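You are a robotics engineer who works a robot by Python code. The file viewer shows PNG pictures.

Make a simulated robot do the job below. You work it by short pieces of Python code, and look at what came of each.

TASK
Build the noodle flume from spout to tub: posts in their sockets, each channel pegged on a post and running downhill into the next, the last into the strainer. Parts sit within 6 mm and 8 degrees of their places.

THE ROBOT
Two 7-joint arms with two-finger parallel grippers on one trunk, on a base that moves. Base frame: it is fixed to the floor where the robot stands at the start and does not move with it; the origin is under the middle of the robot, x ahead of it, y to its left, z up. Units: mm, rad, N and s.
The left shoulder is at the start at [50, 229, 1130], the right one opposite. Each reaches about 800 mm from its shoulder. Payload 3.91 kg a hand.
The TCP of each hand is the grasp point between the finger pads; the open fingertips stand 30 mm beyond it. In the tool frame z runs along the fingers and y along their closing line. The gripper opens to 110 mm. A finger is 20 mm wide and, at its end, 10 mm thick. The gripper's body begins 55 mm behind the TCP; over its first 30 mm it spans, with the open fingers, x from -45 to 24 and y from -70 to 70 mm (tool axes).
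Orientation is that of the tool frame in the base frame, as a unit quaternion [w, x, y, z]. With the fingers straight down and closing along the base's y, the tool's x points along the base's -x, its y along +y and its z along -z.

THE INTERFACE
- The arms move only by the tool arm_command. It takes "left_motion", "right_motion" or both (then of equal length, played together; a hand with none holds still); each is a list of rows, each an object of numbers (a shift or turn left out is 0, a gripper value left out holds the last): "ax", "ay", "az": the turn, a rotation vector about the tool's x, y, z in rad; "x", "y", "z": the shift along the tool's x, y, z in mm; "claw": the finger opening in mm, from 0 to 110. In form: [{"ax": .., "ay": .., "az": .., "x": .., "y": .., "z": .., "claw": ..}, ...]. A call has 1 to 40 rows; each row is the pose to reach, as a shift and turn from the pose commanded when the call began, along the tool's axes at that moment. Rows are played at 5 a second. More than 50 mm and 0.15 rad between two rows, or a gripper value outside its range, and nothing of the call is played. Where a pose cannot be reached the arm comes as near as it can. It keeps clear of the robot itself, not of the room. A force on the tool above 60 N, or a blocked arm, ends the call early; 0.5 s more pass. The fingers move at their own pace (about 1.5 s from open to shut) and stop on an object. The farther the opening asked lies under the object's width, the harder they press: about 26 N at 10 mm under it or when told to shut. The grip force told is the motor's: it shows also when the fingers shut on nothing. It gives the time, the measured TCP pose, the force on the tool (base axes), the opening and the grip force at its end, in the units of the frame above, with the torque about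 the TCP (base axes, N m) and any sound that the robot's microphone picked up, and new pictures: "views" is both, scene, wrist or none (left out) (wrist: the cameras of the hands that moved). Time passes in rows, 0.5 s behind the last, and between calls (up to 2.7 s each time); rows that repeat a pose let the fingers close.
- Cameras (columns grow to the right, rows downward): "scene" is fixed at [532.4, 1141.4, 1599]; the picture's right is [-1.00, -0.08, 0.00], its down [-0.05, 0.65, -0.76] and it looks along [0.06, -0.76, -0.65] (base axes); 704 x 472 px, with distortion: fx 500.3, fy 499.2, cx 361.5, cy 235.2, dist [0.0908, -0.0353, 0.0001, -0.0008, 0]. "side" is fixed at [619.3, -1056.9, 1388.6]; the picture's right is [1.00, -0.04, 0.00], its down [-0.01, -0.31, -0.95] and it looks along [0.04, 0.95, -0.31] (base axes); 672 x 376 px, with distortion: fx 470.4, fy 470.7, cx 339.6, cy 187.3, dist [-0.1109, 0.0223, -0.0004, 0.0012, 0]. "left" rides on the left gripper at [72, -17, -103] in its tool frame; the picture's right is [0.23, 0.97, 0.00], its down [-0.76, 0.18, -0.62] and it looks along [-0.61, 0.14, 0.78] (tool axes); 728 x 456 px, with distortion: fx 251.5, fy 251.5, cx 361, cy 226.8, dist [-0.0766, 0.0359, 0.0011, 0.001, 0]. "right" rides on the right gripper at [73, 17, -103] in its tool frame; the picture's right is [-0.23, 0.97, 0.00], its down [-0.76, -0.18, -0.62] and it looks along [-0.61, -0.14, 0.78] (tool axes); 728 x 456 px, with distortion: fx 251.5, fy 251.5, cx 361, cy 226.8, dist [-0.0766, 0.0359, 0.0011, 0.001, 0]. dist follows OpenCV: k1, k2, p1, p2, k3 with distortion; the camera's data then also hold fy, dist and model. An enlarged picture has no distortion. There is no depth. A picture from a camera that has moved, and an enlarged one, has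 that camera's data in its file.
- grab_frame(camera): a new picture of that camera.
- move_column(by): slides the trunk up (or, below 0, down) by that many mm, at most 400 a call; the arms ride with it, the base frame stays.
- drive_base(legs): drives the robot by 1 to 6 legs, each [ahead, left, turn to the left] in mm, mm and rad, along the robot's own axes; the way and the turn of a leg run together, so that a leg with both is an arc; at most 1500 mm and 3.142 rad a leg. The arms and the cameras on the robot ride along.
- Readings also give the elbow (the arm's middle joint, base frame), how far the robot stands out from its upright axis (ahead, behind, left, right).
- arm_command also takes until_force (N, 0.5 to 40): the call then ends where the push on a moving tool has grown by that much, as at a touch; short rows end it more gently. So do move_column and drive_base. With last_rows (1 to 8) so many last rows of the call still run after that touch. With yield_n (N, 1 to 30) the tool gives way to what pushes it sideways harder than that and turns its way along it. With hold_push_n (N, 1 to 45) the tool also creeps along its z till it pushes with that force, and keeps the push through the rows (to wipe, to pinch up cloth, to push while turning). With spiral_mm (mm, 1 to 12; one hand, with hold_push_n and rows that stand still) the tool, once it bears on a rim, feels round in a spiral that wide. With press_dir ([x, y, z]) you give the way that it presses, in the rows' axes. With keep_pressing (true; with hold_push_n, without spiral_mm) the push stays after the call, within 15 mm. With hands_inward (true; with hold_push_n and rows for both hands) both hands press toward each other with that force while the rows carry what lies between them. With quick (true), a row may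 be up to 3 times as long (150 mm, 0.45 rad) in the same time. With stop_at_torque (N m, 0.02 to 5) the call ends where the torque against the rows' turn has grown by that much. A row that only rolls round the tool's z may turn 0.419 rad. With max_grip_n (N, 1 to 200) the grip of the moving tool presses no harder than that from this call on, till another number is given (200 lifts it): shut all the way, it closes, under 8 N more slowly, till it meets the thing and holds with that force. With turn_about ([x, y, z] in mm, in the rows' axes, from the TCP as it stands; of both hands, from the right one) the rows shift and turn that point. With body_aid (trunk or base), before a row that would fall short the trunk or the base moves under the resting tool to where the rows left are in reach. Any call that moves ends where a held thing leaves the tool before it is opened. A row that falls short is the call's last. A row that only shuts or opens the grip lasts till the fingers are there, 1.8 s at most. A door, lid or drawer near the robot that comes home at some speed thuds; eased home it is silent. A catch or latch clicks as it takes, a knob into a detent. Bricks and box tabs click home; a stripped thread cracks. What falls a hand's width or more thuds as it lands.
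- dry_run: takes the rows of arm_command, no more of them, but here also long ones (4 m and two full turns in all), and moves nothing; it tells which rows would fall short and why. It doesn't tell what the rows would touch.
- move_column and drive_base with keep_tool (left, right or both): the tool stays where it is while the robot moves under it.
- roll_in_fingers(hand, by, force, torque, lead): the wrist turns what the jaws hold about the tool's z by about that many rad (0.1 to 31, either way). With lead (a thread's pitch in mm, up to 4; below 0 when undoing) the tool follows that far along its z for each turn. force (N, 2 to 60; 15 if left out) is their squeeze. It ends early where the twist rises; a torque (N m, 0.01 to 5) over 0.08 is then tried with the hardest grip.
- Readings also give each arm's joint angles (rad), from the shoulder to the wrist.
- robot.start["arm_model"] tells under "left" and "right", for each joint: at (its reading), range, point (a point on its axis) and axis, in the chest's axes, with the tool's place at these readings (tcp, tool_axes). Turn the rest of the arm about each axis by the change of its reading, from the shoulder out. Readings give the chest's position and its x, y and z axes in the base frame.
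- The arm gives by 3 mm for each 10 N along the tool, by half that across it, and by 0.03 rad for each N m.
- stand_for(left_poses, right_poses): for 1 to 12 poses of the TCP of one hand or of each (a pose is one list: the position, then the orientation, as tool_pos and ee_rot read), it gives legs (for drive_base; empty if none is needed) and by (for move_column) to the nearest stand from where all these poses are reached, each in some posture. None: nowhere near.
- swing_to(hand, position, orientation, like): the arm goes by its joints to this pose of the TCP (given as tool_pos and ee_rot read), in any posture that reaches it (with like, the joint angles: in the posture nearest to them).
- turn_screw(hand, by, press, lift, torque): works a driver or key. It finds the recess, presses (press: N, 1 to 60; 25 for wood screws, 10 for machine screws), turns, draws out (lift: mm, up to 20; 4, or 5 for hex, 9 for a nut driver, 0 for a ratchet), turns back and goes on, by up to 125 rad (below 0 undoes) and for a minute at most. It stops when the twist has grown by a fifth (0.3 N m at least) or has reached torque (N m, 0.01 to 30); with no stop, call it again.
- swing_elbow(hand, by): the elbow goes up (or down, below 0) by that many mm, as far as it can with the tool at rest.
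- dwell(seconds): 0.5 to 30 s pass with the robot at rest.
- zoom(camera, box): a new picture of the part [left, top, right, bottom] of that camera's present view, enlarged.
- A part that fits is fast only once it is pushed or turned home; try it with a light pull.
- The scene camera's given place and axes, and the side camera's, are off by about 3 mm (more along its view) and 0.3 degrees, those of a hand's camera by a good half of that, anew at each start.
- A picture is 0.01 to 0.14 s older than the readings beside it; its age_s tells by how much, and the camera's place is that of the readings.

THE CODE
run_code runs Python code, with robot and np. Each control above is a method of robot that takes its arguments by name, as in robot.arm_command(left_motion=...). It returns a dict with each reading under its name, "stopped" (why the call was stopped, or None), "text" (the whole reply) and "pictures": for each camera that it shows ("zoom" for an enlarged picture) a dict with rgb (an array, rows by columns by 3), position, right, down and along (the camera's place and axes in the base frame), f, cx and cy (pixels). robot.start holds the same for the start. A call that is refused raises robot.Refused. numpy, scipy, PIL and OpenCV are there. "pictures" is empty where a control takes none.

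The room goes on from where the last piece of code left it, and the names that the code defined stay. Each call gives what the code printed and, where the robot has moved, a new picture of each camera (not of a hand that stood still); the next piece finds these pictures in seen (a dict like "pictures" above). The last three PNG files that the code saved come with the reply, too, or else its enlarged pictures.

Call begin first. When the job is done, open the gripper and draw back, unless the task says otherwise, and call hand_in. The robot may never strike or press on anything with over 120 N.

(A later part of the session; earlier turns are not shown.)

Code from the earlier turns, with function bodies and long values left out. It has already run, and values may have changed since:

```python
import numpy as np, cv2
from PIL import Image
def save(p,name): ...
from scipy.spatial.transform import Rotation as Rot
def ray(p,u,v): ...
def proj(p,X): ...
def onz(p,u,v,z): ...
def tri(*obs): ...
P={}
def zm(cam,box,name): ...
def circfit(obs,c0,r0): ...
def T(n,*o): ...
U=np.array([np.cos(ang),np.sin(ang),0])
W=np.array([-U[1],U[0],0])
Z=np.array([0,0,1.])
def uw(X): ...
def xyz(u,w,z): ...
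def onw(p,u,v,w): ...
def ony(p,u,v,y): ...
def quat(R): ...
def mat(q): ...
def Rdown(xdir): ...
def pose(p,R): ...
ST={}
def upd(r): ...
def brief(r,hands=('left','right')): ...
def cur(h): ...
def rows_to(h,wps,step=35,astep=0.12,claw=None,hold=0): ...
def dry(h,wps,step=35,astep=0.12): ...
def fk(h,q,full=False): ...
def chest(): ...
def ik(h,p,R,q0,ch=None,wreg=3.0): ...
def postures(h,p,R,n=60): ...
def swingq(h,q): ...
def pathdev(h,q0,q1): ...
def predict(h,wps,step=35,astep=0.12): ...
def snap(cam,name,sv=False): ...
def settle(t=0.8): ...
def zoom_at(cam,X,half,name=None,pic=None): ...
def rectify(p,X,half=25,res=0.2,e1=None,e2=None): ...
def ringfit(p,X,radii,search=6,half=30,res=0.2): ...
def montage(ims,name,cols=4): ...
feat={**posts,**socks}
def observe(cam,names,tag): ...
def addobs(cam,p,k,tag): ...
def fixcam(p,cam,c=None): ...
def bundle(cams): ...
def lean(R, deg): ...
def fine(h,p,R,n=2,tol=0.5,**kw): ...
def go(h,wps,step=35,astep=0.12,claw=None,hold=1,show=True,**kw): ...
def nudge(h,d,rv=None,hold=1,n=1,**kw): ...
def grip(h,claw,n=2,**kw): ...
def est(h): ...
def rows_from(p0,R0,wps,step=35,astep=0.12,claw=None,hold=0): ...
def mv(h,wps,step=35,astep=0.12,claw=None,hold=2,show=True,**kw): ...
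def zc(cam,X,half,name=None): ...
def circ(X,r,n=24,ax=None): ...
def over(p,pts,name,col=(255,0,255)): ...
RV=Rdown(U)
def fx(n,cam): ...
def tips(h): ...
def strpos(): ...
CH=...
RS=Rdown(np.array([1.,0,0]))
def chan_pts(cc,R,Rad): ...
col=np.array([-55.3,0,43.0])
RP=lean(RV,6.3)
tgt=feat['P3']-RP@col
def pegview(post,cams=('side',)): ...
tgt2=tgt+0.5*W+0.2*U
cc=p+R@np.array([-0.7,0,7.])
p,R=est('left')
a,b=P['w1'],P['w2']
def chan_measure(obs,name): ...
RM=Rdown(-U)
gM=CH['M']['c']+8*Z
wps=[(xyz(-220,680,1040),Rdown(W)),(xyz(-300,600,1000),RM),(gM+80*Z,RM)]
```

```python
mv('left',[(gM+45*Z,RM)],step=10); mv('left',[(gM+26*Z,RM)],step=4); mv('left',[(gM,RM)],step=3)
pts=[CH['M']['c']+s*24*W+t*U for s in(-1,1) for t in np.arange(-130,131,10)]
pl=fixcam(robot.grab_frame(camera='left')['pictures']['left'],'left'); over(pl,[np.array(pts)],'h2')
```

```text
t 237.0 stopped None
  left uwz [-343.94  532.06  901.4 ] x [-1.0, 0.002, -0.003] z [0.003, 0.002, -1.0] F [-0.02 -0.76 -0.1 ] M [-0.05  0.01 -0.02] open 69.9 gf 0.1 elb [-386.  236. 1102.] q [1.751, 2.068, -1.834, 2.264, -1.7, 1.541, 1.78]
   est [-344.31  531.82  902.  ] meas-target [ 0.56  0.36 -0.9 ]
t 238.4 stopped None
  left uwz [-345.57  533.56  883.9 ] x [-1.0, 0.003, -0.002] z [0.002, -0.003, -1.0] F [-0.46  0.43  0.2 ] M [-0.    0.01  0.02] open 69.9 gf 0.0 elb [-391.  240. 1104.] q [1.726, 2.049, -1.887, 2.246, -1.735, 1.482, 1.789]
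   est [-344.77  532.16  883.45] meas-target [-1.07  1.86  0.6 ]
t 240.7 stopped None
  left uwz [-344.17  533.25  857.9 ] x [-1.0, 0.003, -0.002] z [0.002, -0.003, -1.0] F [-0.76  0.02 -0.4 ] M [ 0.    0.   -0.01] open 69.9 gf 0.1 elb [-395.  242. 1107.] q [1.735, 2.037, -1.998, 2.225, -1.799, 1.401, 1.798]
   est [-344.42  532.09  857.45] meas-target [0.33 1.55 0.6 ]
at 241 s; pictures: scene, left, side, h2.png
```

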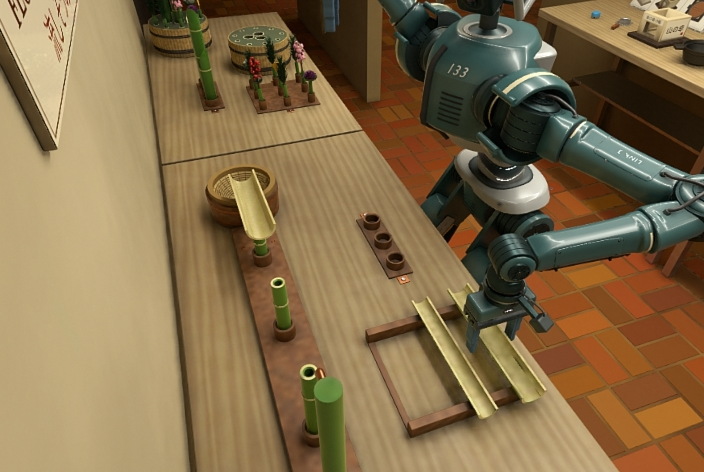

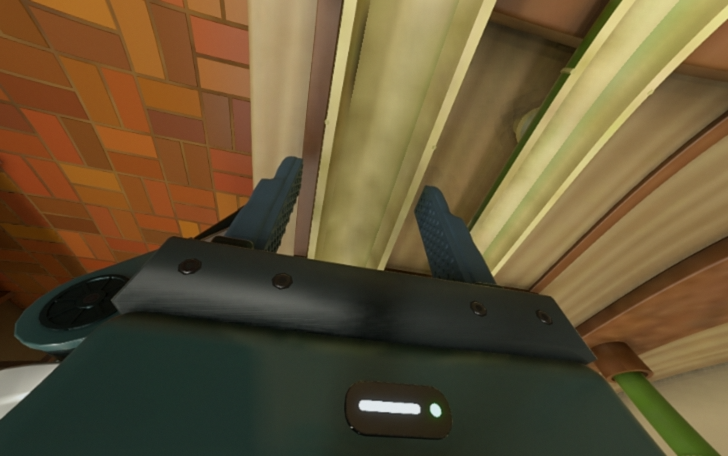

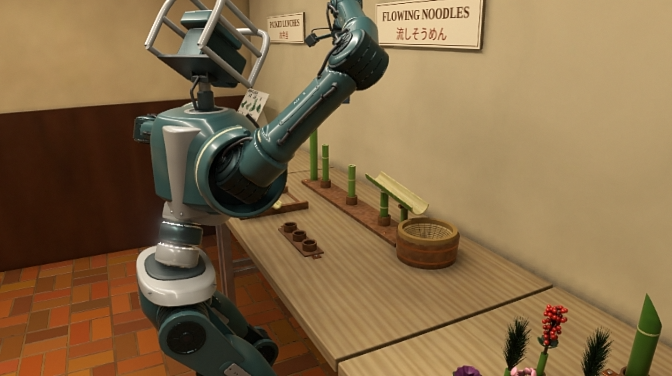

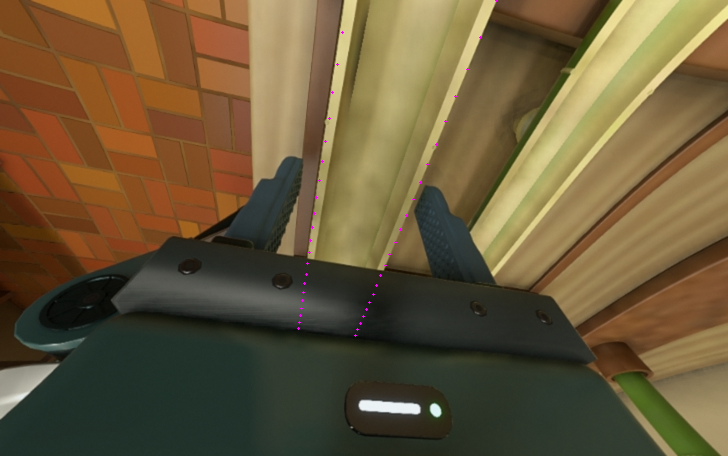

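```python
grip('left',55); grip('left',40,n=3)
pg,Rg=est('left')
mv('left',[(pg+55*Z,Rg)],step=6)
mv('left',[(pg+130*Z,Rg),(xyz(-230,690,1060),Rg)],step=22)
mv('left',[(xyz(-200,710,1070),Rdown(W)),(xyz(-20,800,1080),RS)],step=22,astep=0.09)
settle()
p,R=est('left'); cc=p+R@np.array([0,0,8.])
a=zc('side',cc-20*Z,85,'w1'); b=zc('side',cc-39*Z-53*R[:,0],30,'w2')
over(a,[chan_pts(cc,R,24)],'w1')
im=rectify(b,cc-39*Z-53*R[:,0],30,0.1,e1=R[:,0],e2=Z); Image.fromarray(im).save('w3.png')
```

```text
t 241.5 stopped None
  left uwz [-344.17  533.25  858.  ] x [-1.0, -0.0, 0.002] z [-0.002, -0.004, -1.0] F [-1.15 -0.36 -0.2 ] M [-0.01  0.02  0.01] open 55.2 gf 0.0 elb [-392.  242. 1103.] q [1.733, 2.039, -1.998, 2.231, -1.806, 1.4, 1.808]
t 242.5 stopped None
  left uwz [-344.17  533.25  858.  ] x [-1.0, -0.0, 0.002] z [-0.002, -0.004, -1.0] F [ 0.6   0.61 -0.3 ] M [ 0.01 -0.   -0.03] open 49.4 gf 24.0 elb [-392.  242. 1103.] q [1.733, 2.039, -1.998, 2.231, -1.806, 1.4, 1.808]
t 245.0 stopped None
  left uwz [-344.58  532.34  912.3 ] x [-1.0, -0.0, 0.002] z [-0.002, -0.004, -1.0] F [-0.14  0.17 -0.3 ] M [-0.02 -0.07 -0.01] open 49.4 gf 23.3 elb [-387.  237. 1103.] q [1.782, 2.068, -1.831, 2.267, -1.698, 1.583, 1.791]
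   est [-344.46  532.15  912.41] meas-target [-0.16  0.25 -0.15]
t 248.3 stopped None
  left uwz [-229.99  691.36 1060.2 ] x [-1.0, -0.006, 0.002] z [-0.002, 0.003, -1.0] F [-0.41 -0.91 -0.4 ] M [0.01 0.   0.01] open 49.4 gf 23.1 elb [-400.  465. 1156.] q [1.726, 1.306, -1.37, 1.977, -1.391, 1.874, 2.283]
   est [-230.    690.68 1060.1 ] meas-target [0.01 1.36 0.2 ]
t 254.6 stopped None
  left uwz [ -20.97  800.97 1080.5 ] x [0.41, 0.912, -0.004] z [-0.002, -0.004, -1.0] F [ 0.47 -0.65 -0.8 ] M [ 0.01 -0.    0.  ] open 49.4 gf 23.9 elb [-254.  626. 1196.] q [1.782, 0.565, -1.452, 1.532, -1.396, 1.81, 0.579]
   est [ -20.48  800.49 1080.25] meas-target [-0.97  0.97  0.5 ]
at 255 s; pictures: scene, left, side, w1.png, w3.png
```

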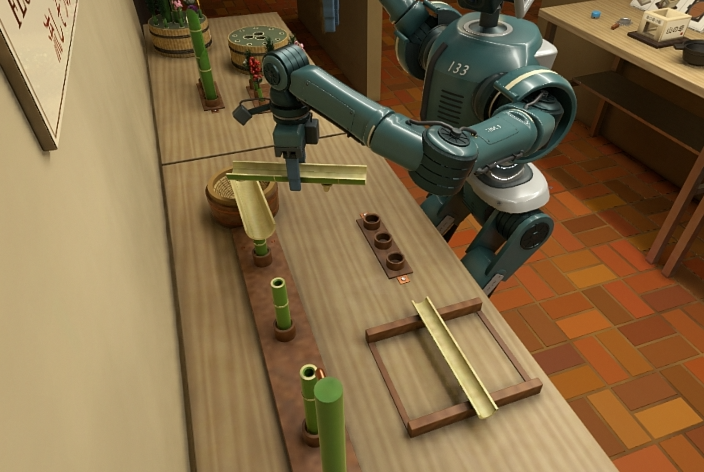

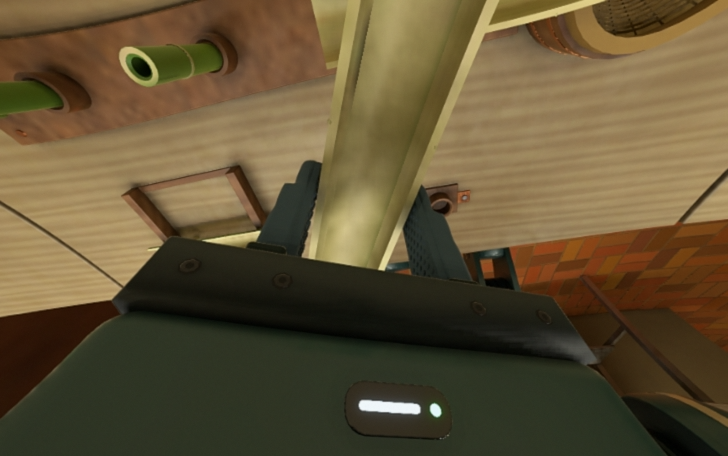

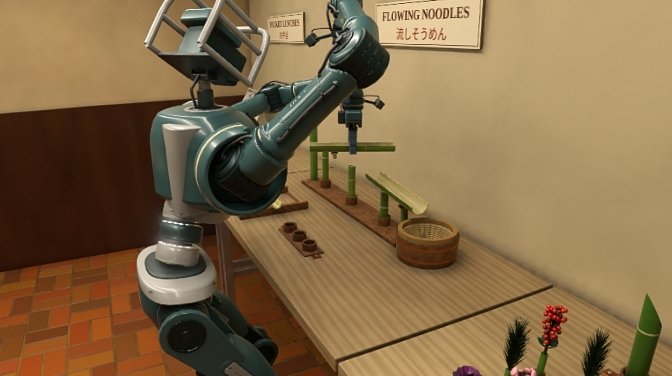

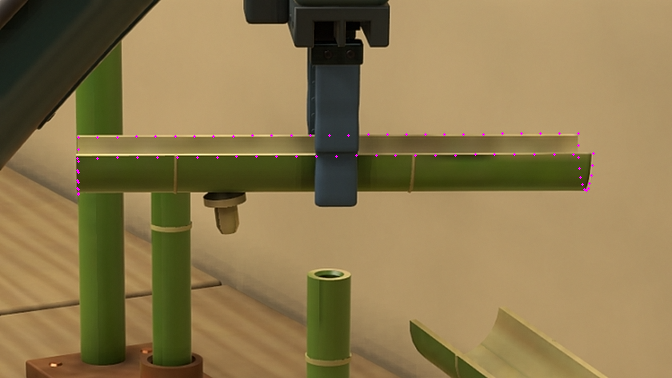

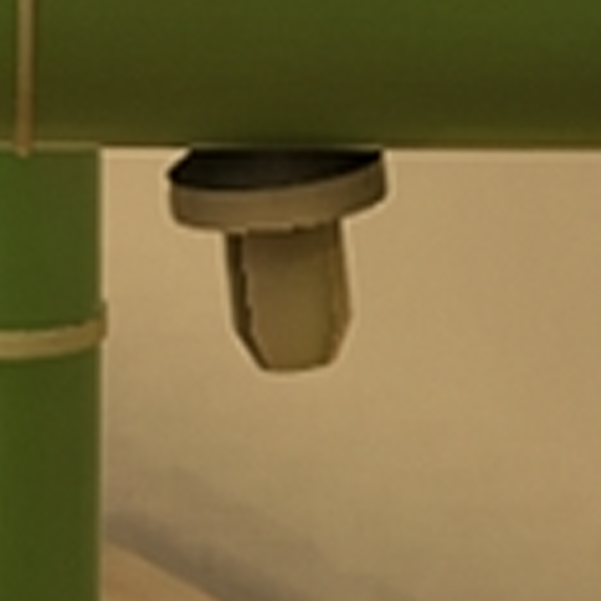

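```python
col=np.array([-55.0,0,37.6])
RP=lean(RV,6.5)
tgt=feat['P2']-RP@col+0.4*W
mv('left',[(xyz(-80,800,1080),RV),(tgt+70*Z,RP)],step=25,astep=0.1)
mv('left',[(tgt+35*Z,RP)],step=8); mv('left',[(tgt+23*Z,RP)],step=4)
pegview(feat['P2'])
p,R=est('left'); cc=p+R@np.array([0,0,7.6])
a=zc('side',cc-20*Z,70); over(a,[chan_pts(cc,R,24)],'w1')
a=zc('scene',cc-20*Z,110); over(a,[chan_pts(cc,R,24),circ(feat['P2'],13)],'w2')
```

```text
t 259.5 stopped None
  left uwz [-124.2   888.69 1054.4 ] x [0.994, -0.004, -0.112] z [-0.112, -0.003, -0.994] F [-0.38  0.61 -1.4 ] M [ 0.   -0.02  0.01] open 49.4 gf 23.4 elb [-251.  632. 1188.] q [1.763, 0.546, -1.55, 1.122, -1.569, 1.813, -1.005]
   est [-124.3   887.44 1054.72] meas-target [ 0.16  1.88 -0.48]
t 261.2 stopped None
  left uwz [-124.97  886.74 1019.8 ] x [0.994, -0.004, -0.112] z [-0.112, -0.003, -0.994] F [ 0.46 -0.43 -0.4 ] M [0.   0.   0.03] open 49.4 gf 23.2 elb [-257.  633. 1171.] q [1.705, 0.571, -1.564, 1.169, -1.588, 1.754, -0.981]
   est [-124.51  886.8  1019.86] meas-target [-0.62 -0.07 -0.08]
t 262.3 stopped None
  left uwz [-123.35  885.46 1006.5 ] x [0.994, -0.004, -0.112] z [-0.112, -0.003, -0.994] F [ 0.31 -0.03 -1.2 ] M [0.04 0.   0.04] open 49.4 gf 23.8 elb [-258.  630. 1168.] q [1.686, 0.578, -1.567, 1.185, -1.597, 1.733, -0.972]
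   est [-124.1   886.48 1007.53] meas-target [ 1.   -1.35 -1.38]
tip-post [0.13 0.07 6.64]
at 262 s; pictures: scene, left, side, pv0.png, w1.png, w2.png
```

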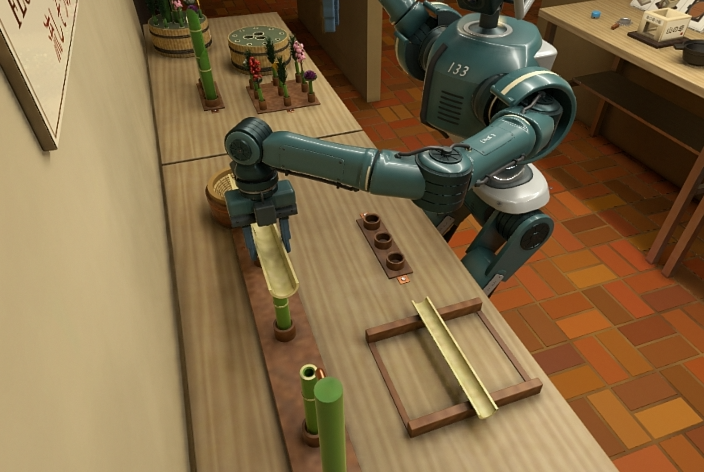

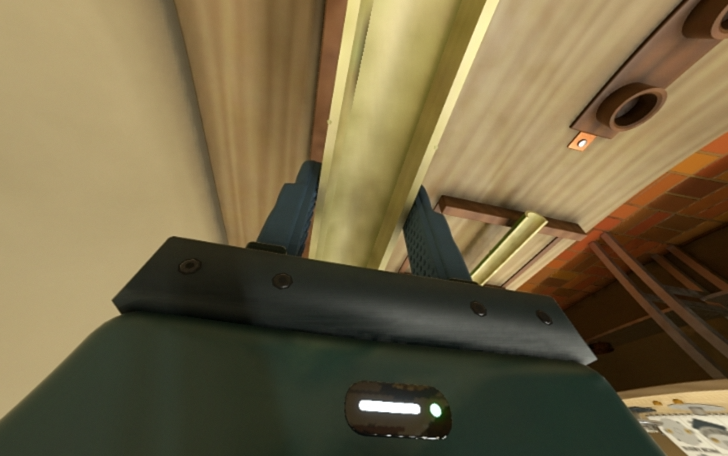

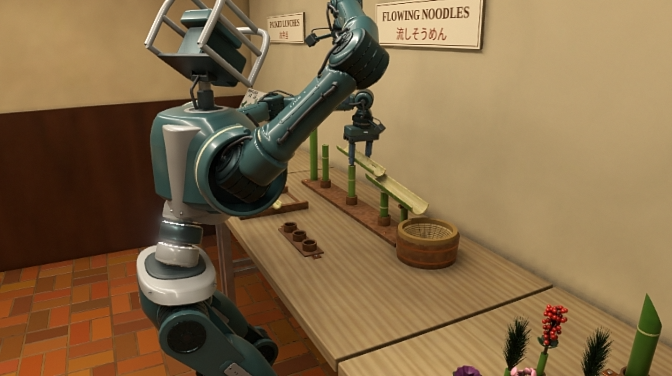

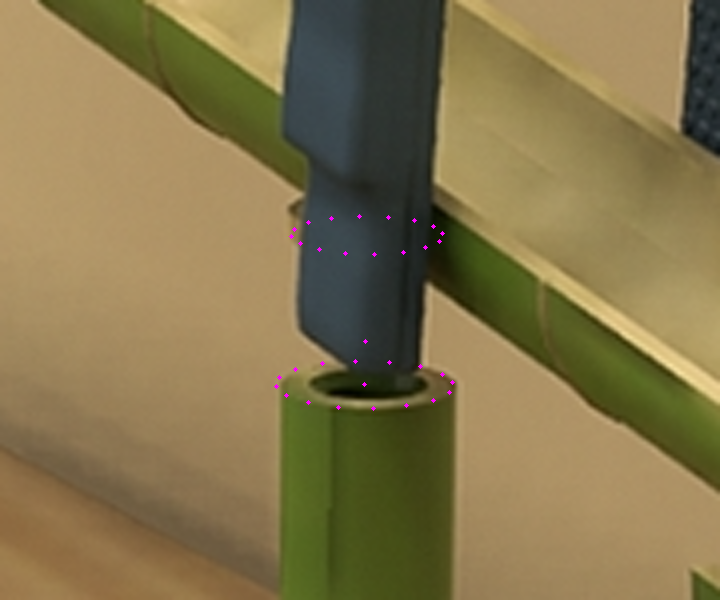

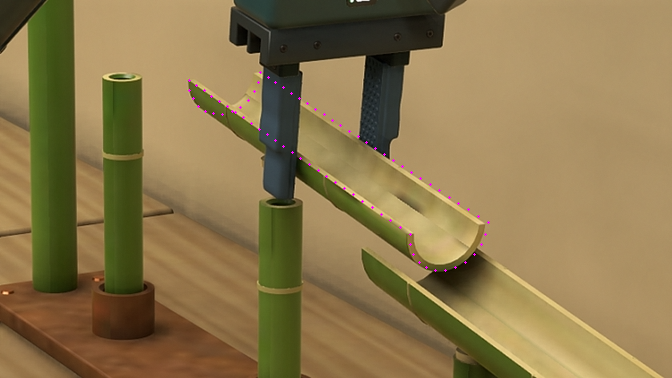

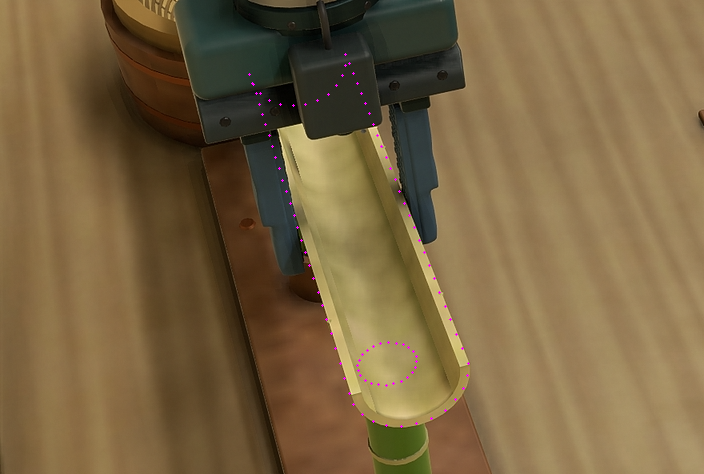

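```python
tgt2=tgt+0.7*W
RP2=Rot.from_rotvec(Z*np.radians(0.15)).as_matrix()@RP
r=mv('left',[(tgt2+17*Z,RP2),(tgt2-4*Z,RP2)],step=1.5,until_force=3.5,hold=0)
settle(); brief(ST,('left',)); p,R=cur('left'); print('collar-post',uw(p+R@col-feat['P2']))
cc=p+R@np.array([0,0,7.6])
a=zc('side',cc-20*Z,70); over(a,[chan_pts(cc,R,24)],'w1')
pegview(feat['P2'])
```

```text
t 266.6 stopped stopped in row 18 (left hand): the force on the tool changed by as much as was asked; the commanded pose now lies on the row's line, as far along as the tool got
  left uwz [-124.95  887.28  984.8 ] x [0.993, 0.003, -0.117] z [-0.117, 0.005, -0.993] F [ 0.64 -0.29  1.  ] M [-0.03 -0.01  0.03] open 49.4 gf 23.9 elb [-260.  632. 1156.] q [1.656, 0.585, -1.602, 1.203, -1.609, 1.677, -0.951]
   est [-124.95  887.28  984.8 ] meas-target [-0.59 -0.24  3.92]
    ["stopped in row 18 (left hand): the force on the tool changed by as much as was asked; the commanded pose now lies on the row's line, as far along as the tool got"]
t 267.4 stopped None
  left uwz [-124.81  887.33  984.8 ] x [0.993, 0.003, -0.117] z [-0.117, 0.005, -0.993] F [ 1.09 -0.49  0.5 ] M [-0.06  0.02  0.02] open 49.4 gf 23.4 elb [-260.  632. 1156.] q [1.656, 0.585, -1.602, 1.203, -1.609, 1.677, -0.951]
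collar-post [-0.59  0.95  0.17]
tip-post [ -0.93   0.98 -15.83]
at 267 s; pictures: scene, left, side, w1.png, pv0.png
```

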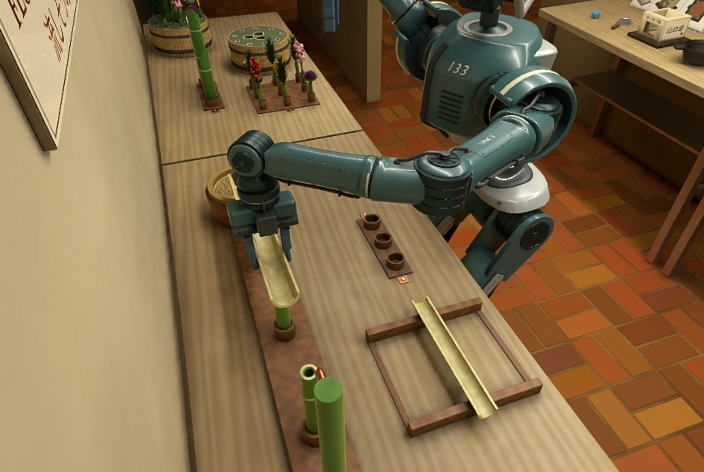

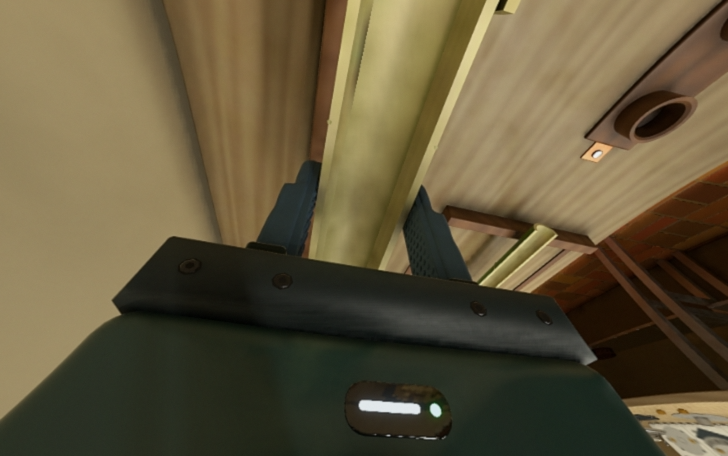

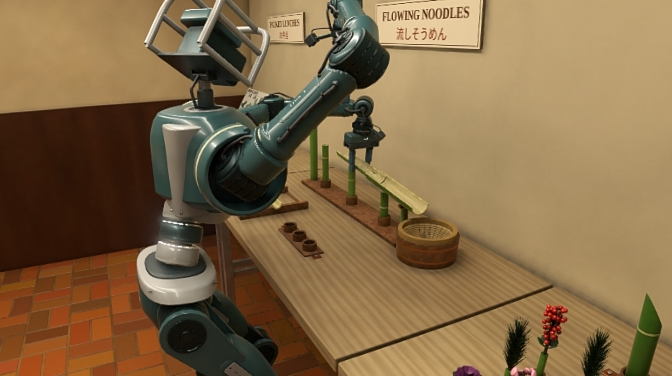

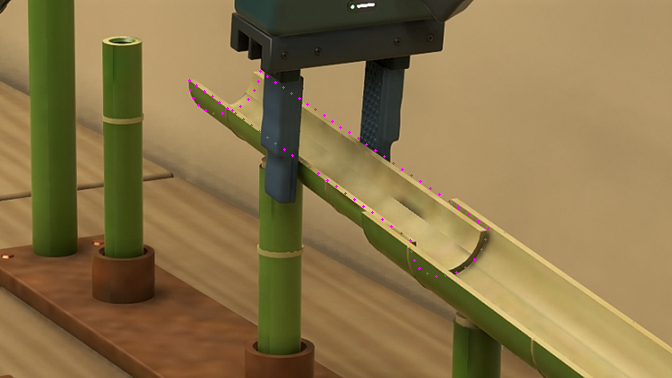

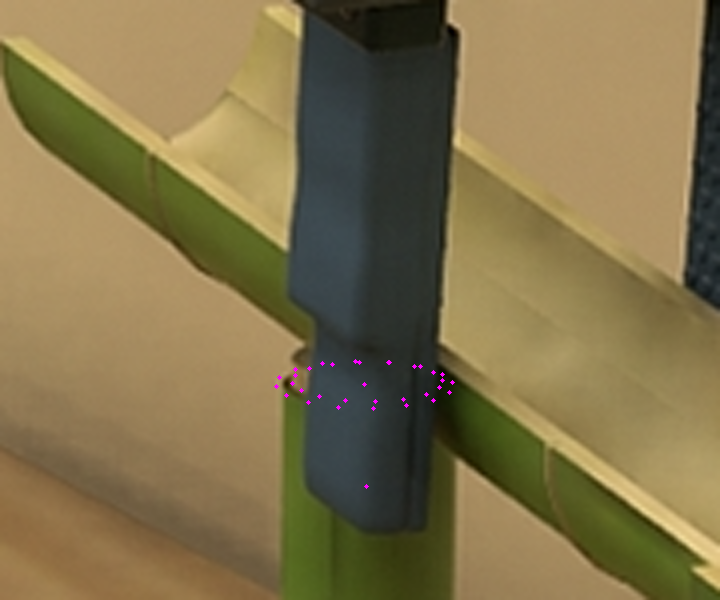

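```python
grip('left',48); grip('left',54); grip('left',72)
p,R=est('left'); mv('left',[(p-35*R[:,2],R)],step=6); mv('left',[(p+75*Z,R),(xyz(-250,700,1050),RV)],step=25)
a=zc('side',cc-20*Z,70,'w1'); over(a,[],'w1')
a=zc('scene',cc-20*Z,110,'w2'); over(a,[],'w2')
gN=CH['N']['c']+12*Z
mv('left',[(gN+80*Z,RV)],claw=60)
mv('left',[(gN+40*Z,RV)],step=10); mv('left',[(gN+22*Z,RV)],step=4); mv('left',[(gN,RV)],step=3)
pts=[CH['N']['c']+s*18*W+t*U for s in(-1,1) for t in np.arange(-130,131,10)]
pl=fixcam(robot.grab_frame(camera='left')['pictures']['left'],'left'); over(pl,[np.array(pts)],'h2')
```

```text
t 267.9 stopped None
  left uwz [-125.    887.41  984.9 ] x [0.994, 0.004, -0.111] z [-0.111, 0.002, -0.994] F [-0.26 -0.1   0.2 ] M [-0.02  0.04  0.03] open 50.2 gf 4.7 elb [-260.  632. 1156.] q [1.656, 0.585, -1.599, 1.199, -1.604, 1.677, -0.956]
t 268.5 stopped None
  left uwz [-125.13  887.36  984.9 ] x [0.994, 0.004, -0.11] z [-0.11, 0.0, -0.994] F [ 0.4  -1.06  0.8 ] M [-0.02 -0.02 -0.03] open 53.9 gf 0.1 elb [-260.  632. 1156.] q [1.656, 0.585, -1.599, 1.199, -1.606, 1.677, -0.956]
t 269.3 stopped None
  left uwz [-125.04  887.32  984.9 ] x [0.994, 0.004, -0.11] z [-0.11, 0.0, -0.994] F [-0.29  0.57  0.9 ] M [-0.01 -0.    0.02] open 71.9 gf 0.1 elb [-260.  632. 1156.] q [1.656, 0.586, -1.599, 1.199, -1.604, 1.677, -0.956]
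t 271.1 stopped None
  left uwz [-121.19  887.33 1018.9 ] x [0.994, 0.004, -0.11] z [-0.11, 0.0, -0.994] F [0.04 0.09 0.2 ] M [-0.    0.02  0.01] open 71.9 gf 0.1 elb [-257.  632. 1173.] q [1.709, 0.564, -1.578, 1.168, -1.583, 1.74, -0.967]
   est [-121.01  887.22 1019.23] meas-target [-0.35  0.23 -0.66]
t 274.1 stopped None
  left uwz [-249.03  700.95 1050.2 ] x [1.0, -0.002, 0.0] z [0.0, 0.0, -1.0] F [0.04 0.09 0.6 ] M [-0.02  0.02  0.02] open 71.9 gf 0.1 elb [-400.  455. 1155.] q [1.754, 1.326, -1.442, 1.923, -1.417, 1.845, -0.946]
   est [-249.52  700.48 1050.1 ] meas-target [0.97 0.95 0.2 ]
t 275.5 stopped None
  left uwz [-345.9   614.15  936.3 ] x [1.0, -0.002, 0.001] z [0.001, -0.002, -1.0] F [ 0.18 -0.08 -0.3 ] M [ 0.02 -0.01  0.  ] open 60.0 gf 0.1 elb [-413.  322. 1133.] q [1.546, 1.766, -1.569, 2.061, -1.576, 1.55, -1.272]
   est [-345.2   615.57  935.95] meas-target [-1.4  -2.85  0.7 ]
t 277.0 stopped None
  left uwz [-341.82  618.78  895.1 ] x [1.0, -0.002, -0.001] z [-0.001, -0.003, -1.0] F [0.25 0.55 0.1 ] M [ 0.02  0.   -0.02] open 60.0 gf 0.0 elb [-417.  331. 1133.] q [1.47, 1.738, -1.644, 2.047, -1.635, 1.412, -1.253]
   est [-343.61  617.59  895.43] meas-target [ 2.68  1.78 -0.5 ]
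t 278.5 stopped None
  left uwz [-343.8   617.81  877.  ] x [1.0, -0.002, -0.001] z [-0.001, -0.003, -1.0] F [-0.18  0.08  0.5 ] M [ 0.    0.01 -0.01] open 60.0 gf 0.0 elb [-417.  334. 1135.] q [1.436, 1.728, -1.674, 2.033, -1.656, 1.354, -1.253]
   est [-344.33  617.2   877.45] meas-target [ 0.7   0.81 -0.6 ]
t 280.6 stopped None
  left uwz [-345.47  618.24  855.1 ] x [1.0, -0.002, -0.001] z [-0.001, -0.003, -1.0] F [ 0.67  0.03 -0.9 ] M [-0.01 -0.03  0.02] open 60.0 gf 0.2 elb [-417.  344. 1136.] q [1.398, 1.709, -1.71, 2.012, -1.684, 1.283, -1.248]
   est [-344.74  617.31  855.48] meas-target [-0.97  1.24 -0.5 ]
at 281 s; pictures: scene, left, side, w1.png, w2.png, h2.png
```

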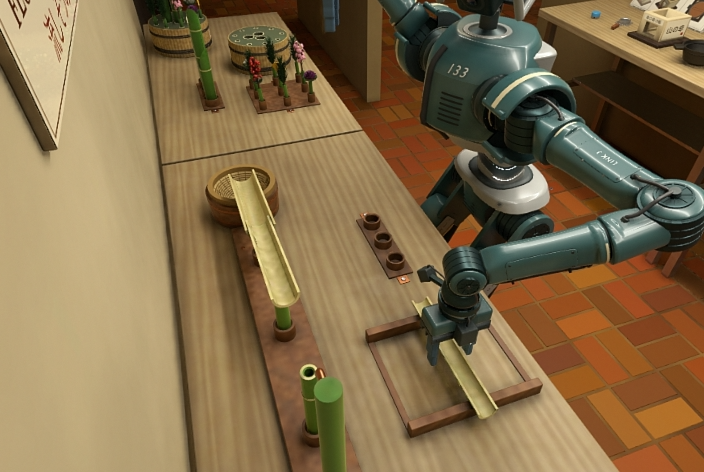

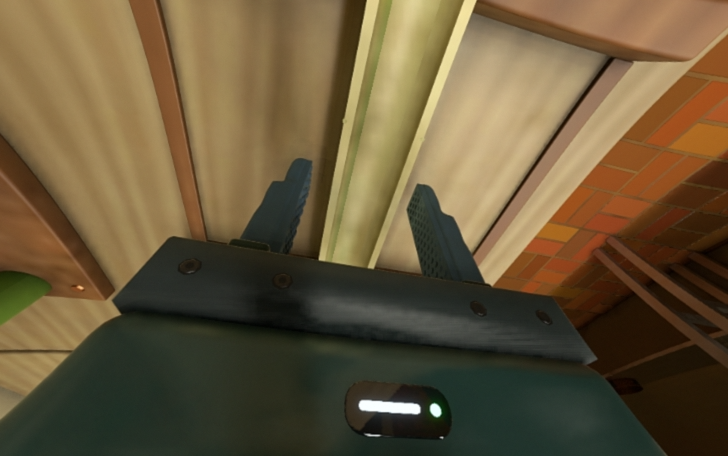

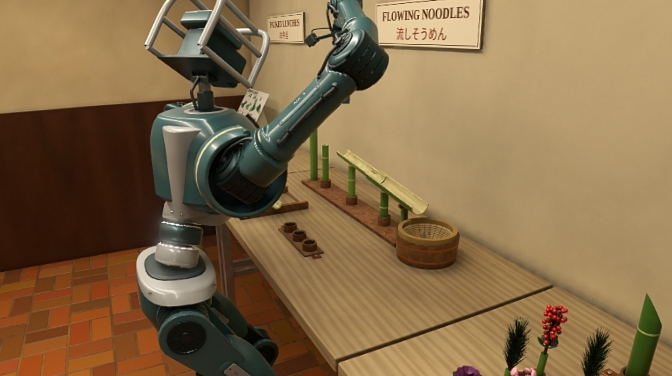

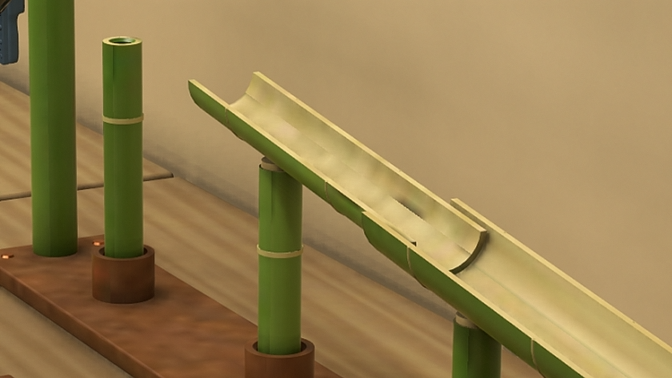

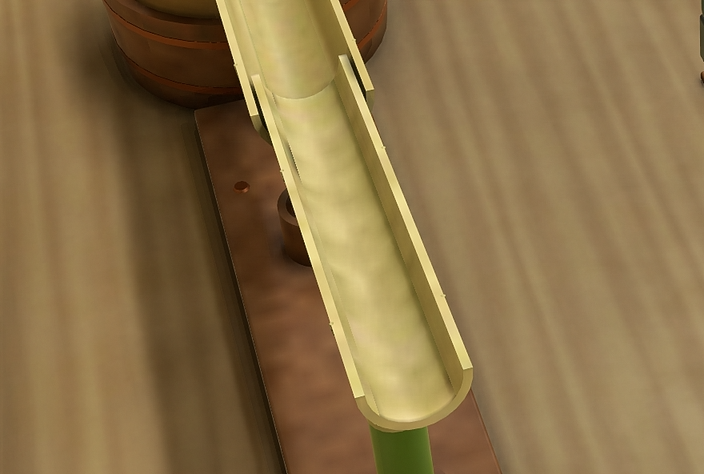

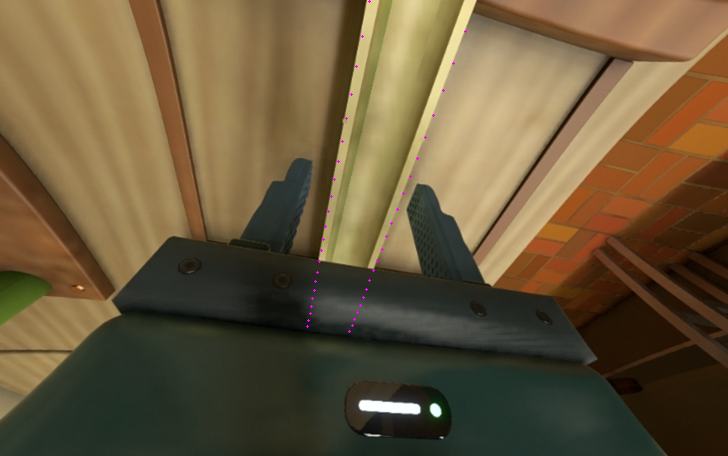

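```python
Mpose=chan_measure([[(P['w1'],191,80),(P['w2'],467,369)],[(P['w1'],257,72),(P['w2'],361,397)],[(P['w1'],414,242),(P['w2'],344,55)],[(P['w1'],486,230),(P['w2'],256,75)]],'M')
grip('left',43); grip('left',28,n=3)
pg,Rg=est('left')
mv('left',[(pg+55*Z,Rg)],step=6)
mv('left',[(pg+150*Z,Rg),(xyz(-200,700,1090),Rg),(xyz(-20,800,1095),RS)],step=22,astep=0.09)
settle()
p,R=est('left'); cc=p+R@np.array([0,0,12.])
a=zc('side',cc-20*Z,85,'w1'); b=zc('side',cc-33*Z-53*R[:,0],30,'w2')
over(a,[chan_pts(cc,R,18)],'w1')
im=rectify(b,cc-33*Z-53*R[:,0],30,0.1,e1=R[:,0],e2=Z); Image.fromarray(im).save('w3.png')
```

```text
[-254.36  864.13  992.25] [0.1 0.1]
   [-254.17  907.93  992.22] [0.91 0.91]
   [  4.25 864.71 960.45] [0.87 0.87]
   [  3.55 909.29 960.58] [1.27 1.27]
M up [-254.26  886.03  992.24] down [  3.9  887.   960.52] len 260.1 slope 7.0 yaw 0.22 roll 0.07
t 281.4 stopped None
  left uwz [-344.65  616.66  856.6 ] x [1.0, 0.0, 0.004] z [0.004, 0.005, -1.0] F [0.16 0.59 0.6 ] M [-0.03  0.01  0.02] open 43.1 gf 0.1 elb [-415.  337. 1134.] q [1.398, 1.716, -1.71, 2.019, -1.686, 1.274, -1.248]
t 282.4 stopped None
  left uwz [-344.88  617.86  855.6 ] x [1.0, 0.0, 0.004] z [0.004, 0.005, -1.0] F [-0.02  0.45  0.4 ] M [0.   0.   0.03] open 36.7 gf 22.9 elb [-415.  337. 1134.] q [1.396, 1.716, -1.71, 2.018, -1.684, 1.274, -1.25]
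t 284.9 stopped None
  left uwz [-345.29  616.95  909.9 ] x [1.0, 0.0, 0.004] z [0.004, 0.005, -1.0] F [-0.48 -0.33  0.5 ] M [0.03 0.01 0.  ] open 36.7 gf 22.7 elb [-416.  327. 1138.] q [1.45, 1.756, -1.574, 2.056, -1.607, 1.447, -1.264]
   est [-344.88  617.22  910.33] meas-target [-0.55 -0.36 -0.58]
t 290.9 stopped None
  left uwz [ -20.18  800.29 1094.4 ] x [0.408, 0.913, 0.006] z [-0.001, 0.007, -1.0] F [-0.09  0.04  0.5 ] M [-0.01 -0.02  0.01] open 36.7 gf 22.2 elb [-252.  620. 1221.] q [1.902, 0.56, -1.571, 1.517, -1.306, 1.758, 0.565]
   est [ -20.09  800.14 1094.7 ] meas-target [-0.18  0.29 -0.6 ]
at 292 s; pictures: scene, left, side, w1.png, w3.png
```

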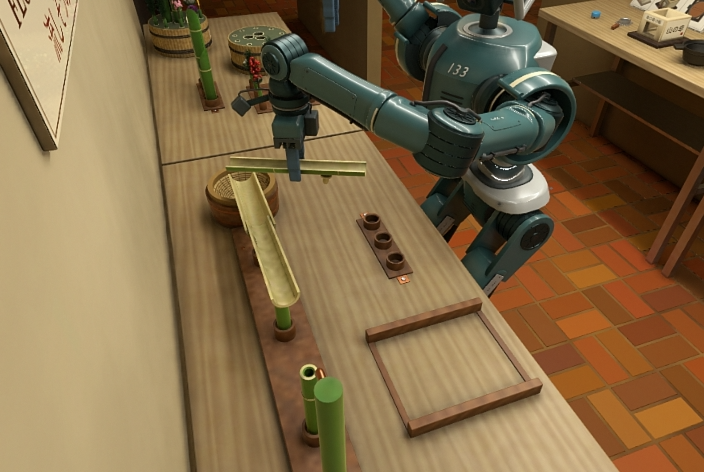

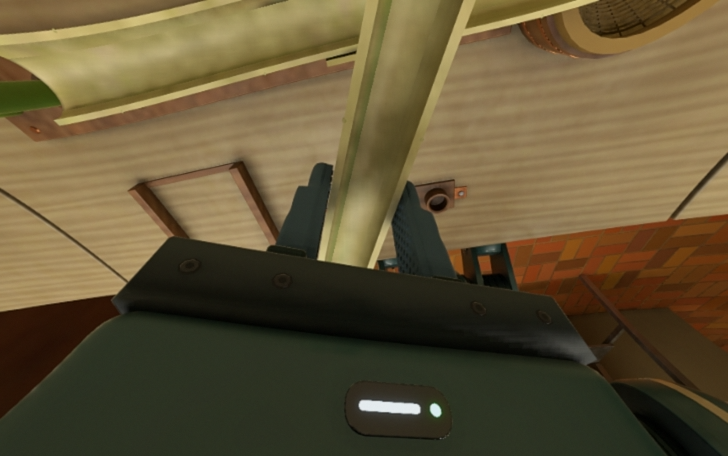

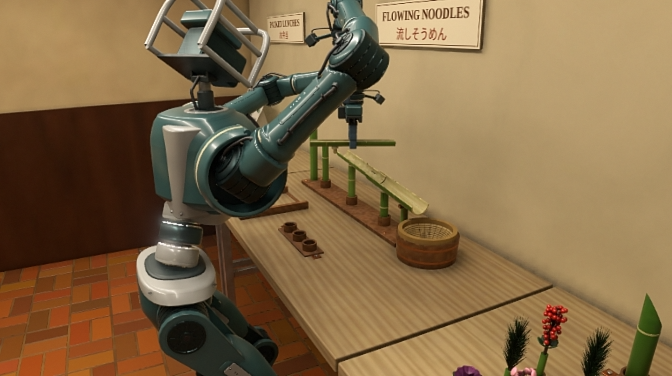

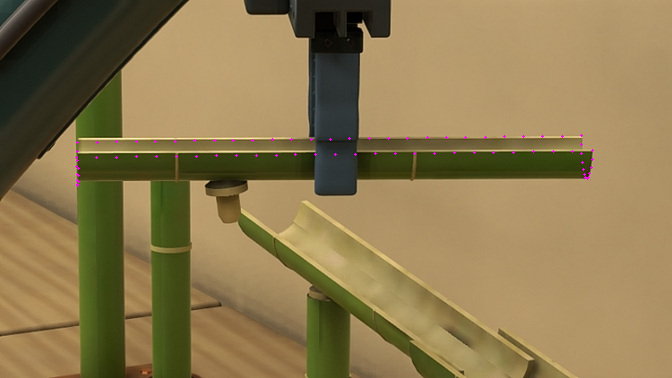

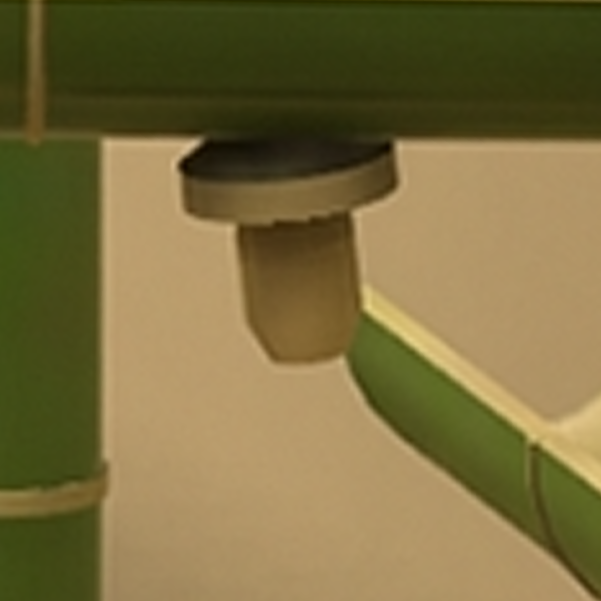

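```python
col=np.array([-54.1,0,35.0])
RP=lean(RV,6.2)
tgt=feat['P1']-RP@col+0.4*W
print(uw(tgt))
mv('left',[(xyz(-150,800,1095),RV),(tgt+70*U+60*Z,RP)],step=25,astep=0.1)
mv('left',[(tgt+25*U+30*Z,RP),(tgt+29*Z,RP)],step=7); mv('left',[(tgt+23*Z,RP)],step=3)
pegview(feat['P1'])
p,R=est('left'); cc=p+R@np.array([0.7,0,11.2])
a=zc('side',cc-10*Z,70); over(a,[chan_pts(cc,R,18)],'w1')
a=zc('scene',cc-20*Z,110); over(a,[chan_pts(cc,R,18),circ(feat['P1'],13)],'w2')
```

```text
[-342.76  887.21 1013.63]
t 295.9 stopped None
  left uwz [-271.79  886.29 1075.1 ] x [0.994, 0.004, -0.111] z [-0.111, 0.002, -0.994] F [ 0.13  0.05 -0.5 ] M [ 0.02 -0.02  0.  ] open 36.7 gf 22.3 elb [-296.  597. 1194.] q [1.831, 0.735, -1.602, 0.958, -1.606, 1.824, -1.363]
   est [-272.28  886.75 1074.37] meas-target [ 0.96 -0.92  1.47]
t 298.8 stopped None
  left uwz [-342.04  887.98 1042.6 ] x [0.994, 0.004, -0.111] z [-0.111, 0.002, -0.994] F [ 0.65 -0.51 -0.8 ] M [0.01 0.02 0.01] open 36.7 gf 22.0 elb [-312.  593. 1177.] q [1.777, 0.784, -1.62, 0.812, -1.644, 1.744, -1.557]
   est [-342.52  887.46 1042.62] meas-target [ 0.72  0.77 -0.03]
t 299.7 stopped None
  left uwz [-343.87  888.04 1035.4 ] x [0.994, 0.004, -0.111] z [-0.111, 0.002, -0.994] F [ 0.01 -0.22 -0.7 ] M [ 0.    0.03 -0.01] open 36.7 gf 22.3 elb [-313.  591. 1175.] q [1.765, 0.791, -1.62, 0.82, -1.644, 1.731, -1.553]
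   est [-343.04  887.42 1036.32] meas-target [-1.12  0.83 -1.23]
tip-post [-0.37  0.59  6.73]
at 300 s; pictures: scene, left, side, pv0.png, w1.png, w2.png
```

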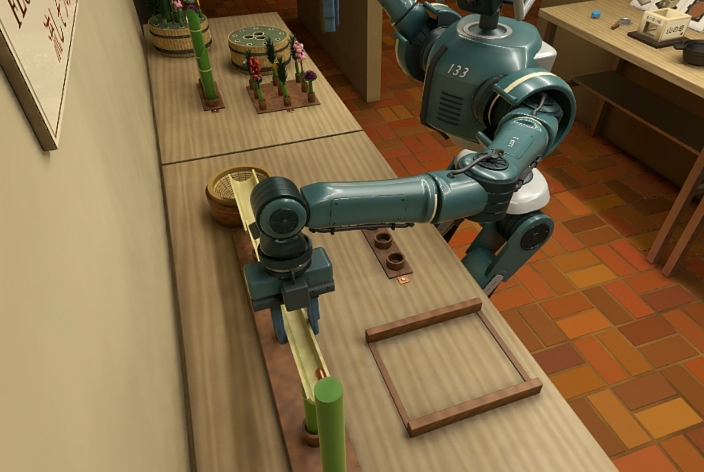

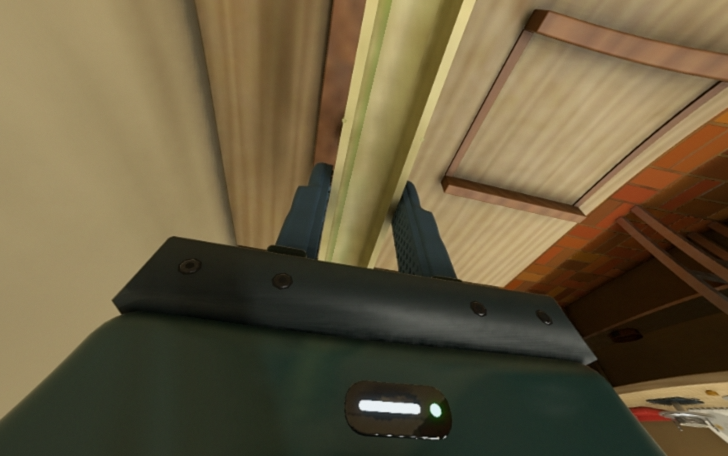

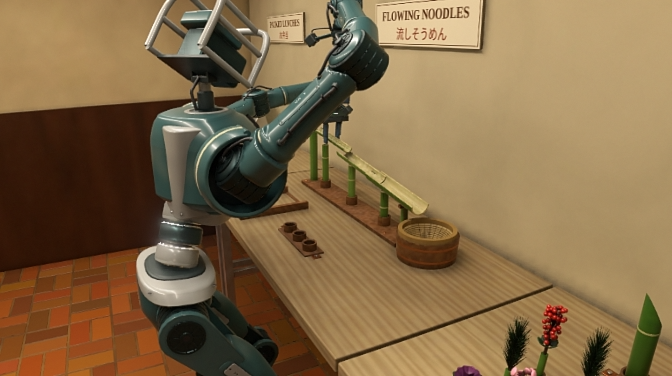

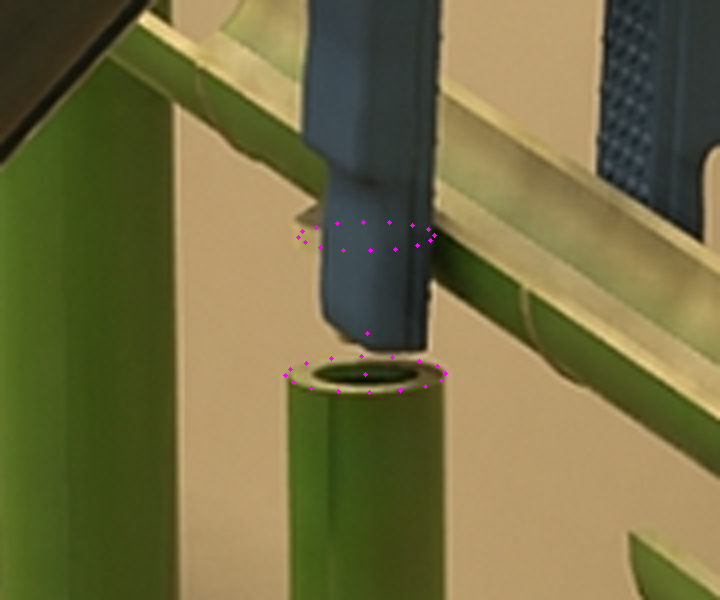

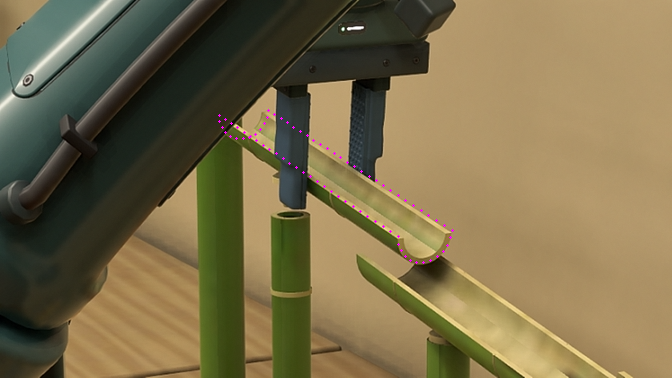

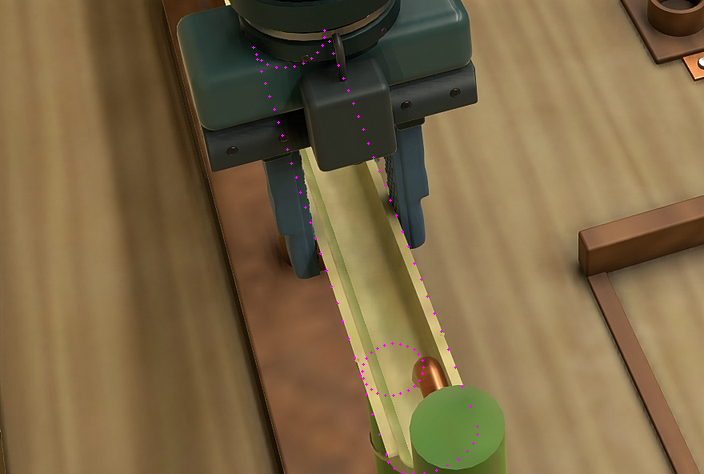

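```python
tgt2=tgt+0.6*W
r=mv('left',[(tgt2+17*Z,RP),(tgt2-4*Z,RP)],step=1.5,until_force=3.5,hold=0)
settle(); brief(ST,('left',)); p,R=cur('left'); print('collar-post',uw(p+R@col-feat['P1']))
cc=p+R@np.array([0.7,0,11.2])
a=zc('side',cc-10*Z,70); over(a,[],'w1')
pegview(feat['P1'])
```

```text
t 303.9 stopped stopped in row 18 (left hand): the force on the tool changed by as much as was asked; the commanded pose now lies on the row's line, as far along as the tool got
  left uwz [-343.08  887.13 1013.3 ] x [0.994, 0.003, -0.111] z [-0.111, -0.001, -0.994] F [-0.24  0.44  0.9 ] M [ 0.02  0.08 -0.01] open 36.7 gf 22.1 elb [-320.  589. 1165.] q [1.724, 0.808, -1.62, 0.855, -1.644, 1.693, -1.532]
   est [-343.08  887.13 1013.3 ] meas-target [-0.32 -0.67  3.67]
    ["stopped in row 18 (left hand): the force on the tool changed by as much as was asked; the commanded pose now lies on the row's line, as far along as the tool got"]
t 304.7 stopped None
  left uwz [-343.22  887.31 1013.7 ] x [0.995, 0.001, -0.104] z [-0.104, -0.001, -0.995] F [-0.18  0.08  1.  ] M [ 0.    0.08 -0.01] open 36.7 gf 22.8 elb [-316.  590. 1165.] q [1.724, 0.805, -1.618, 0.845, -1.641, 1.696, -1.539]
collar-post [-0.35  0.44 -0.15]
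tip-post [ -0.53   0.11 -16.14]
at 305 s; pictures: scene, left, side, w1.png, pv0.png
```

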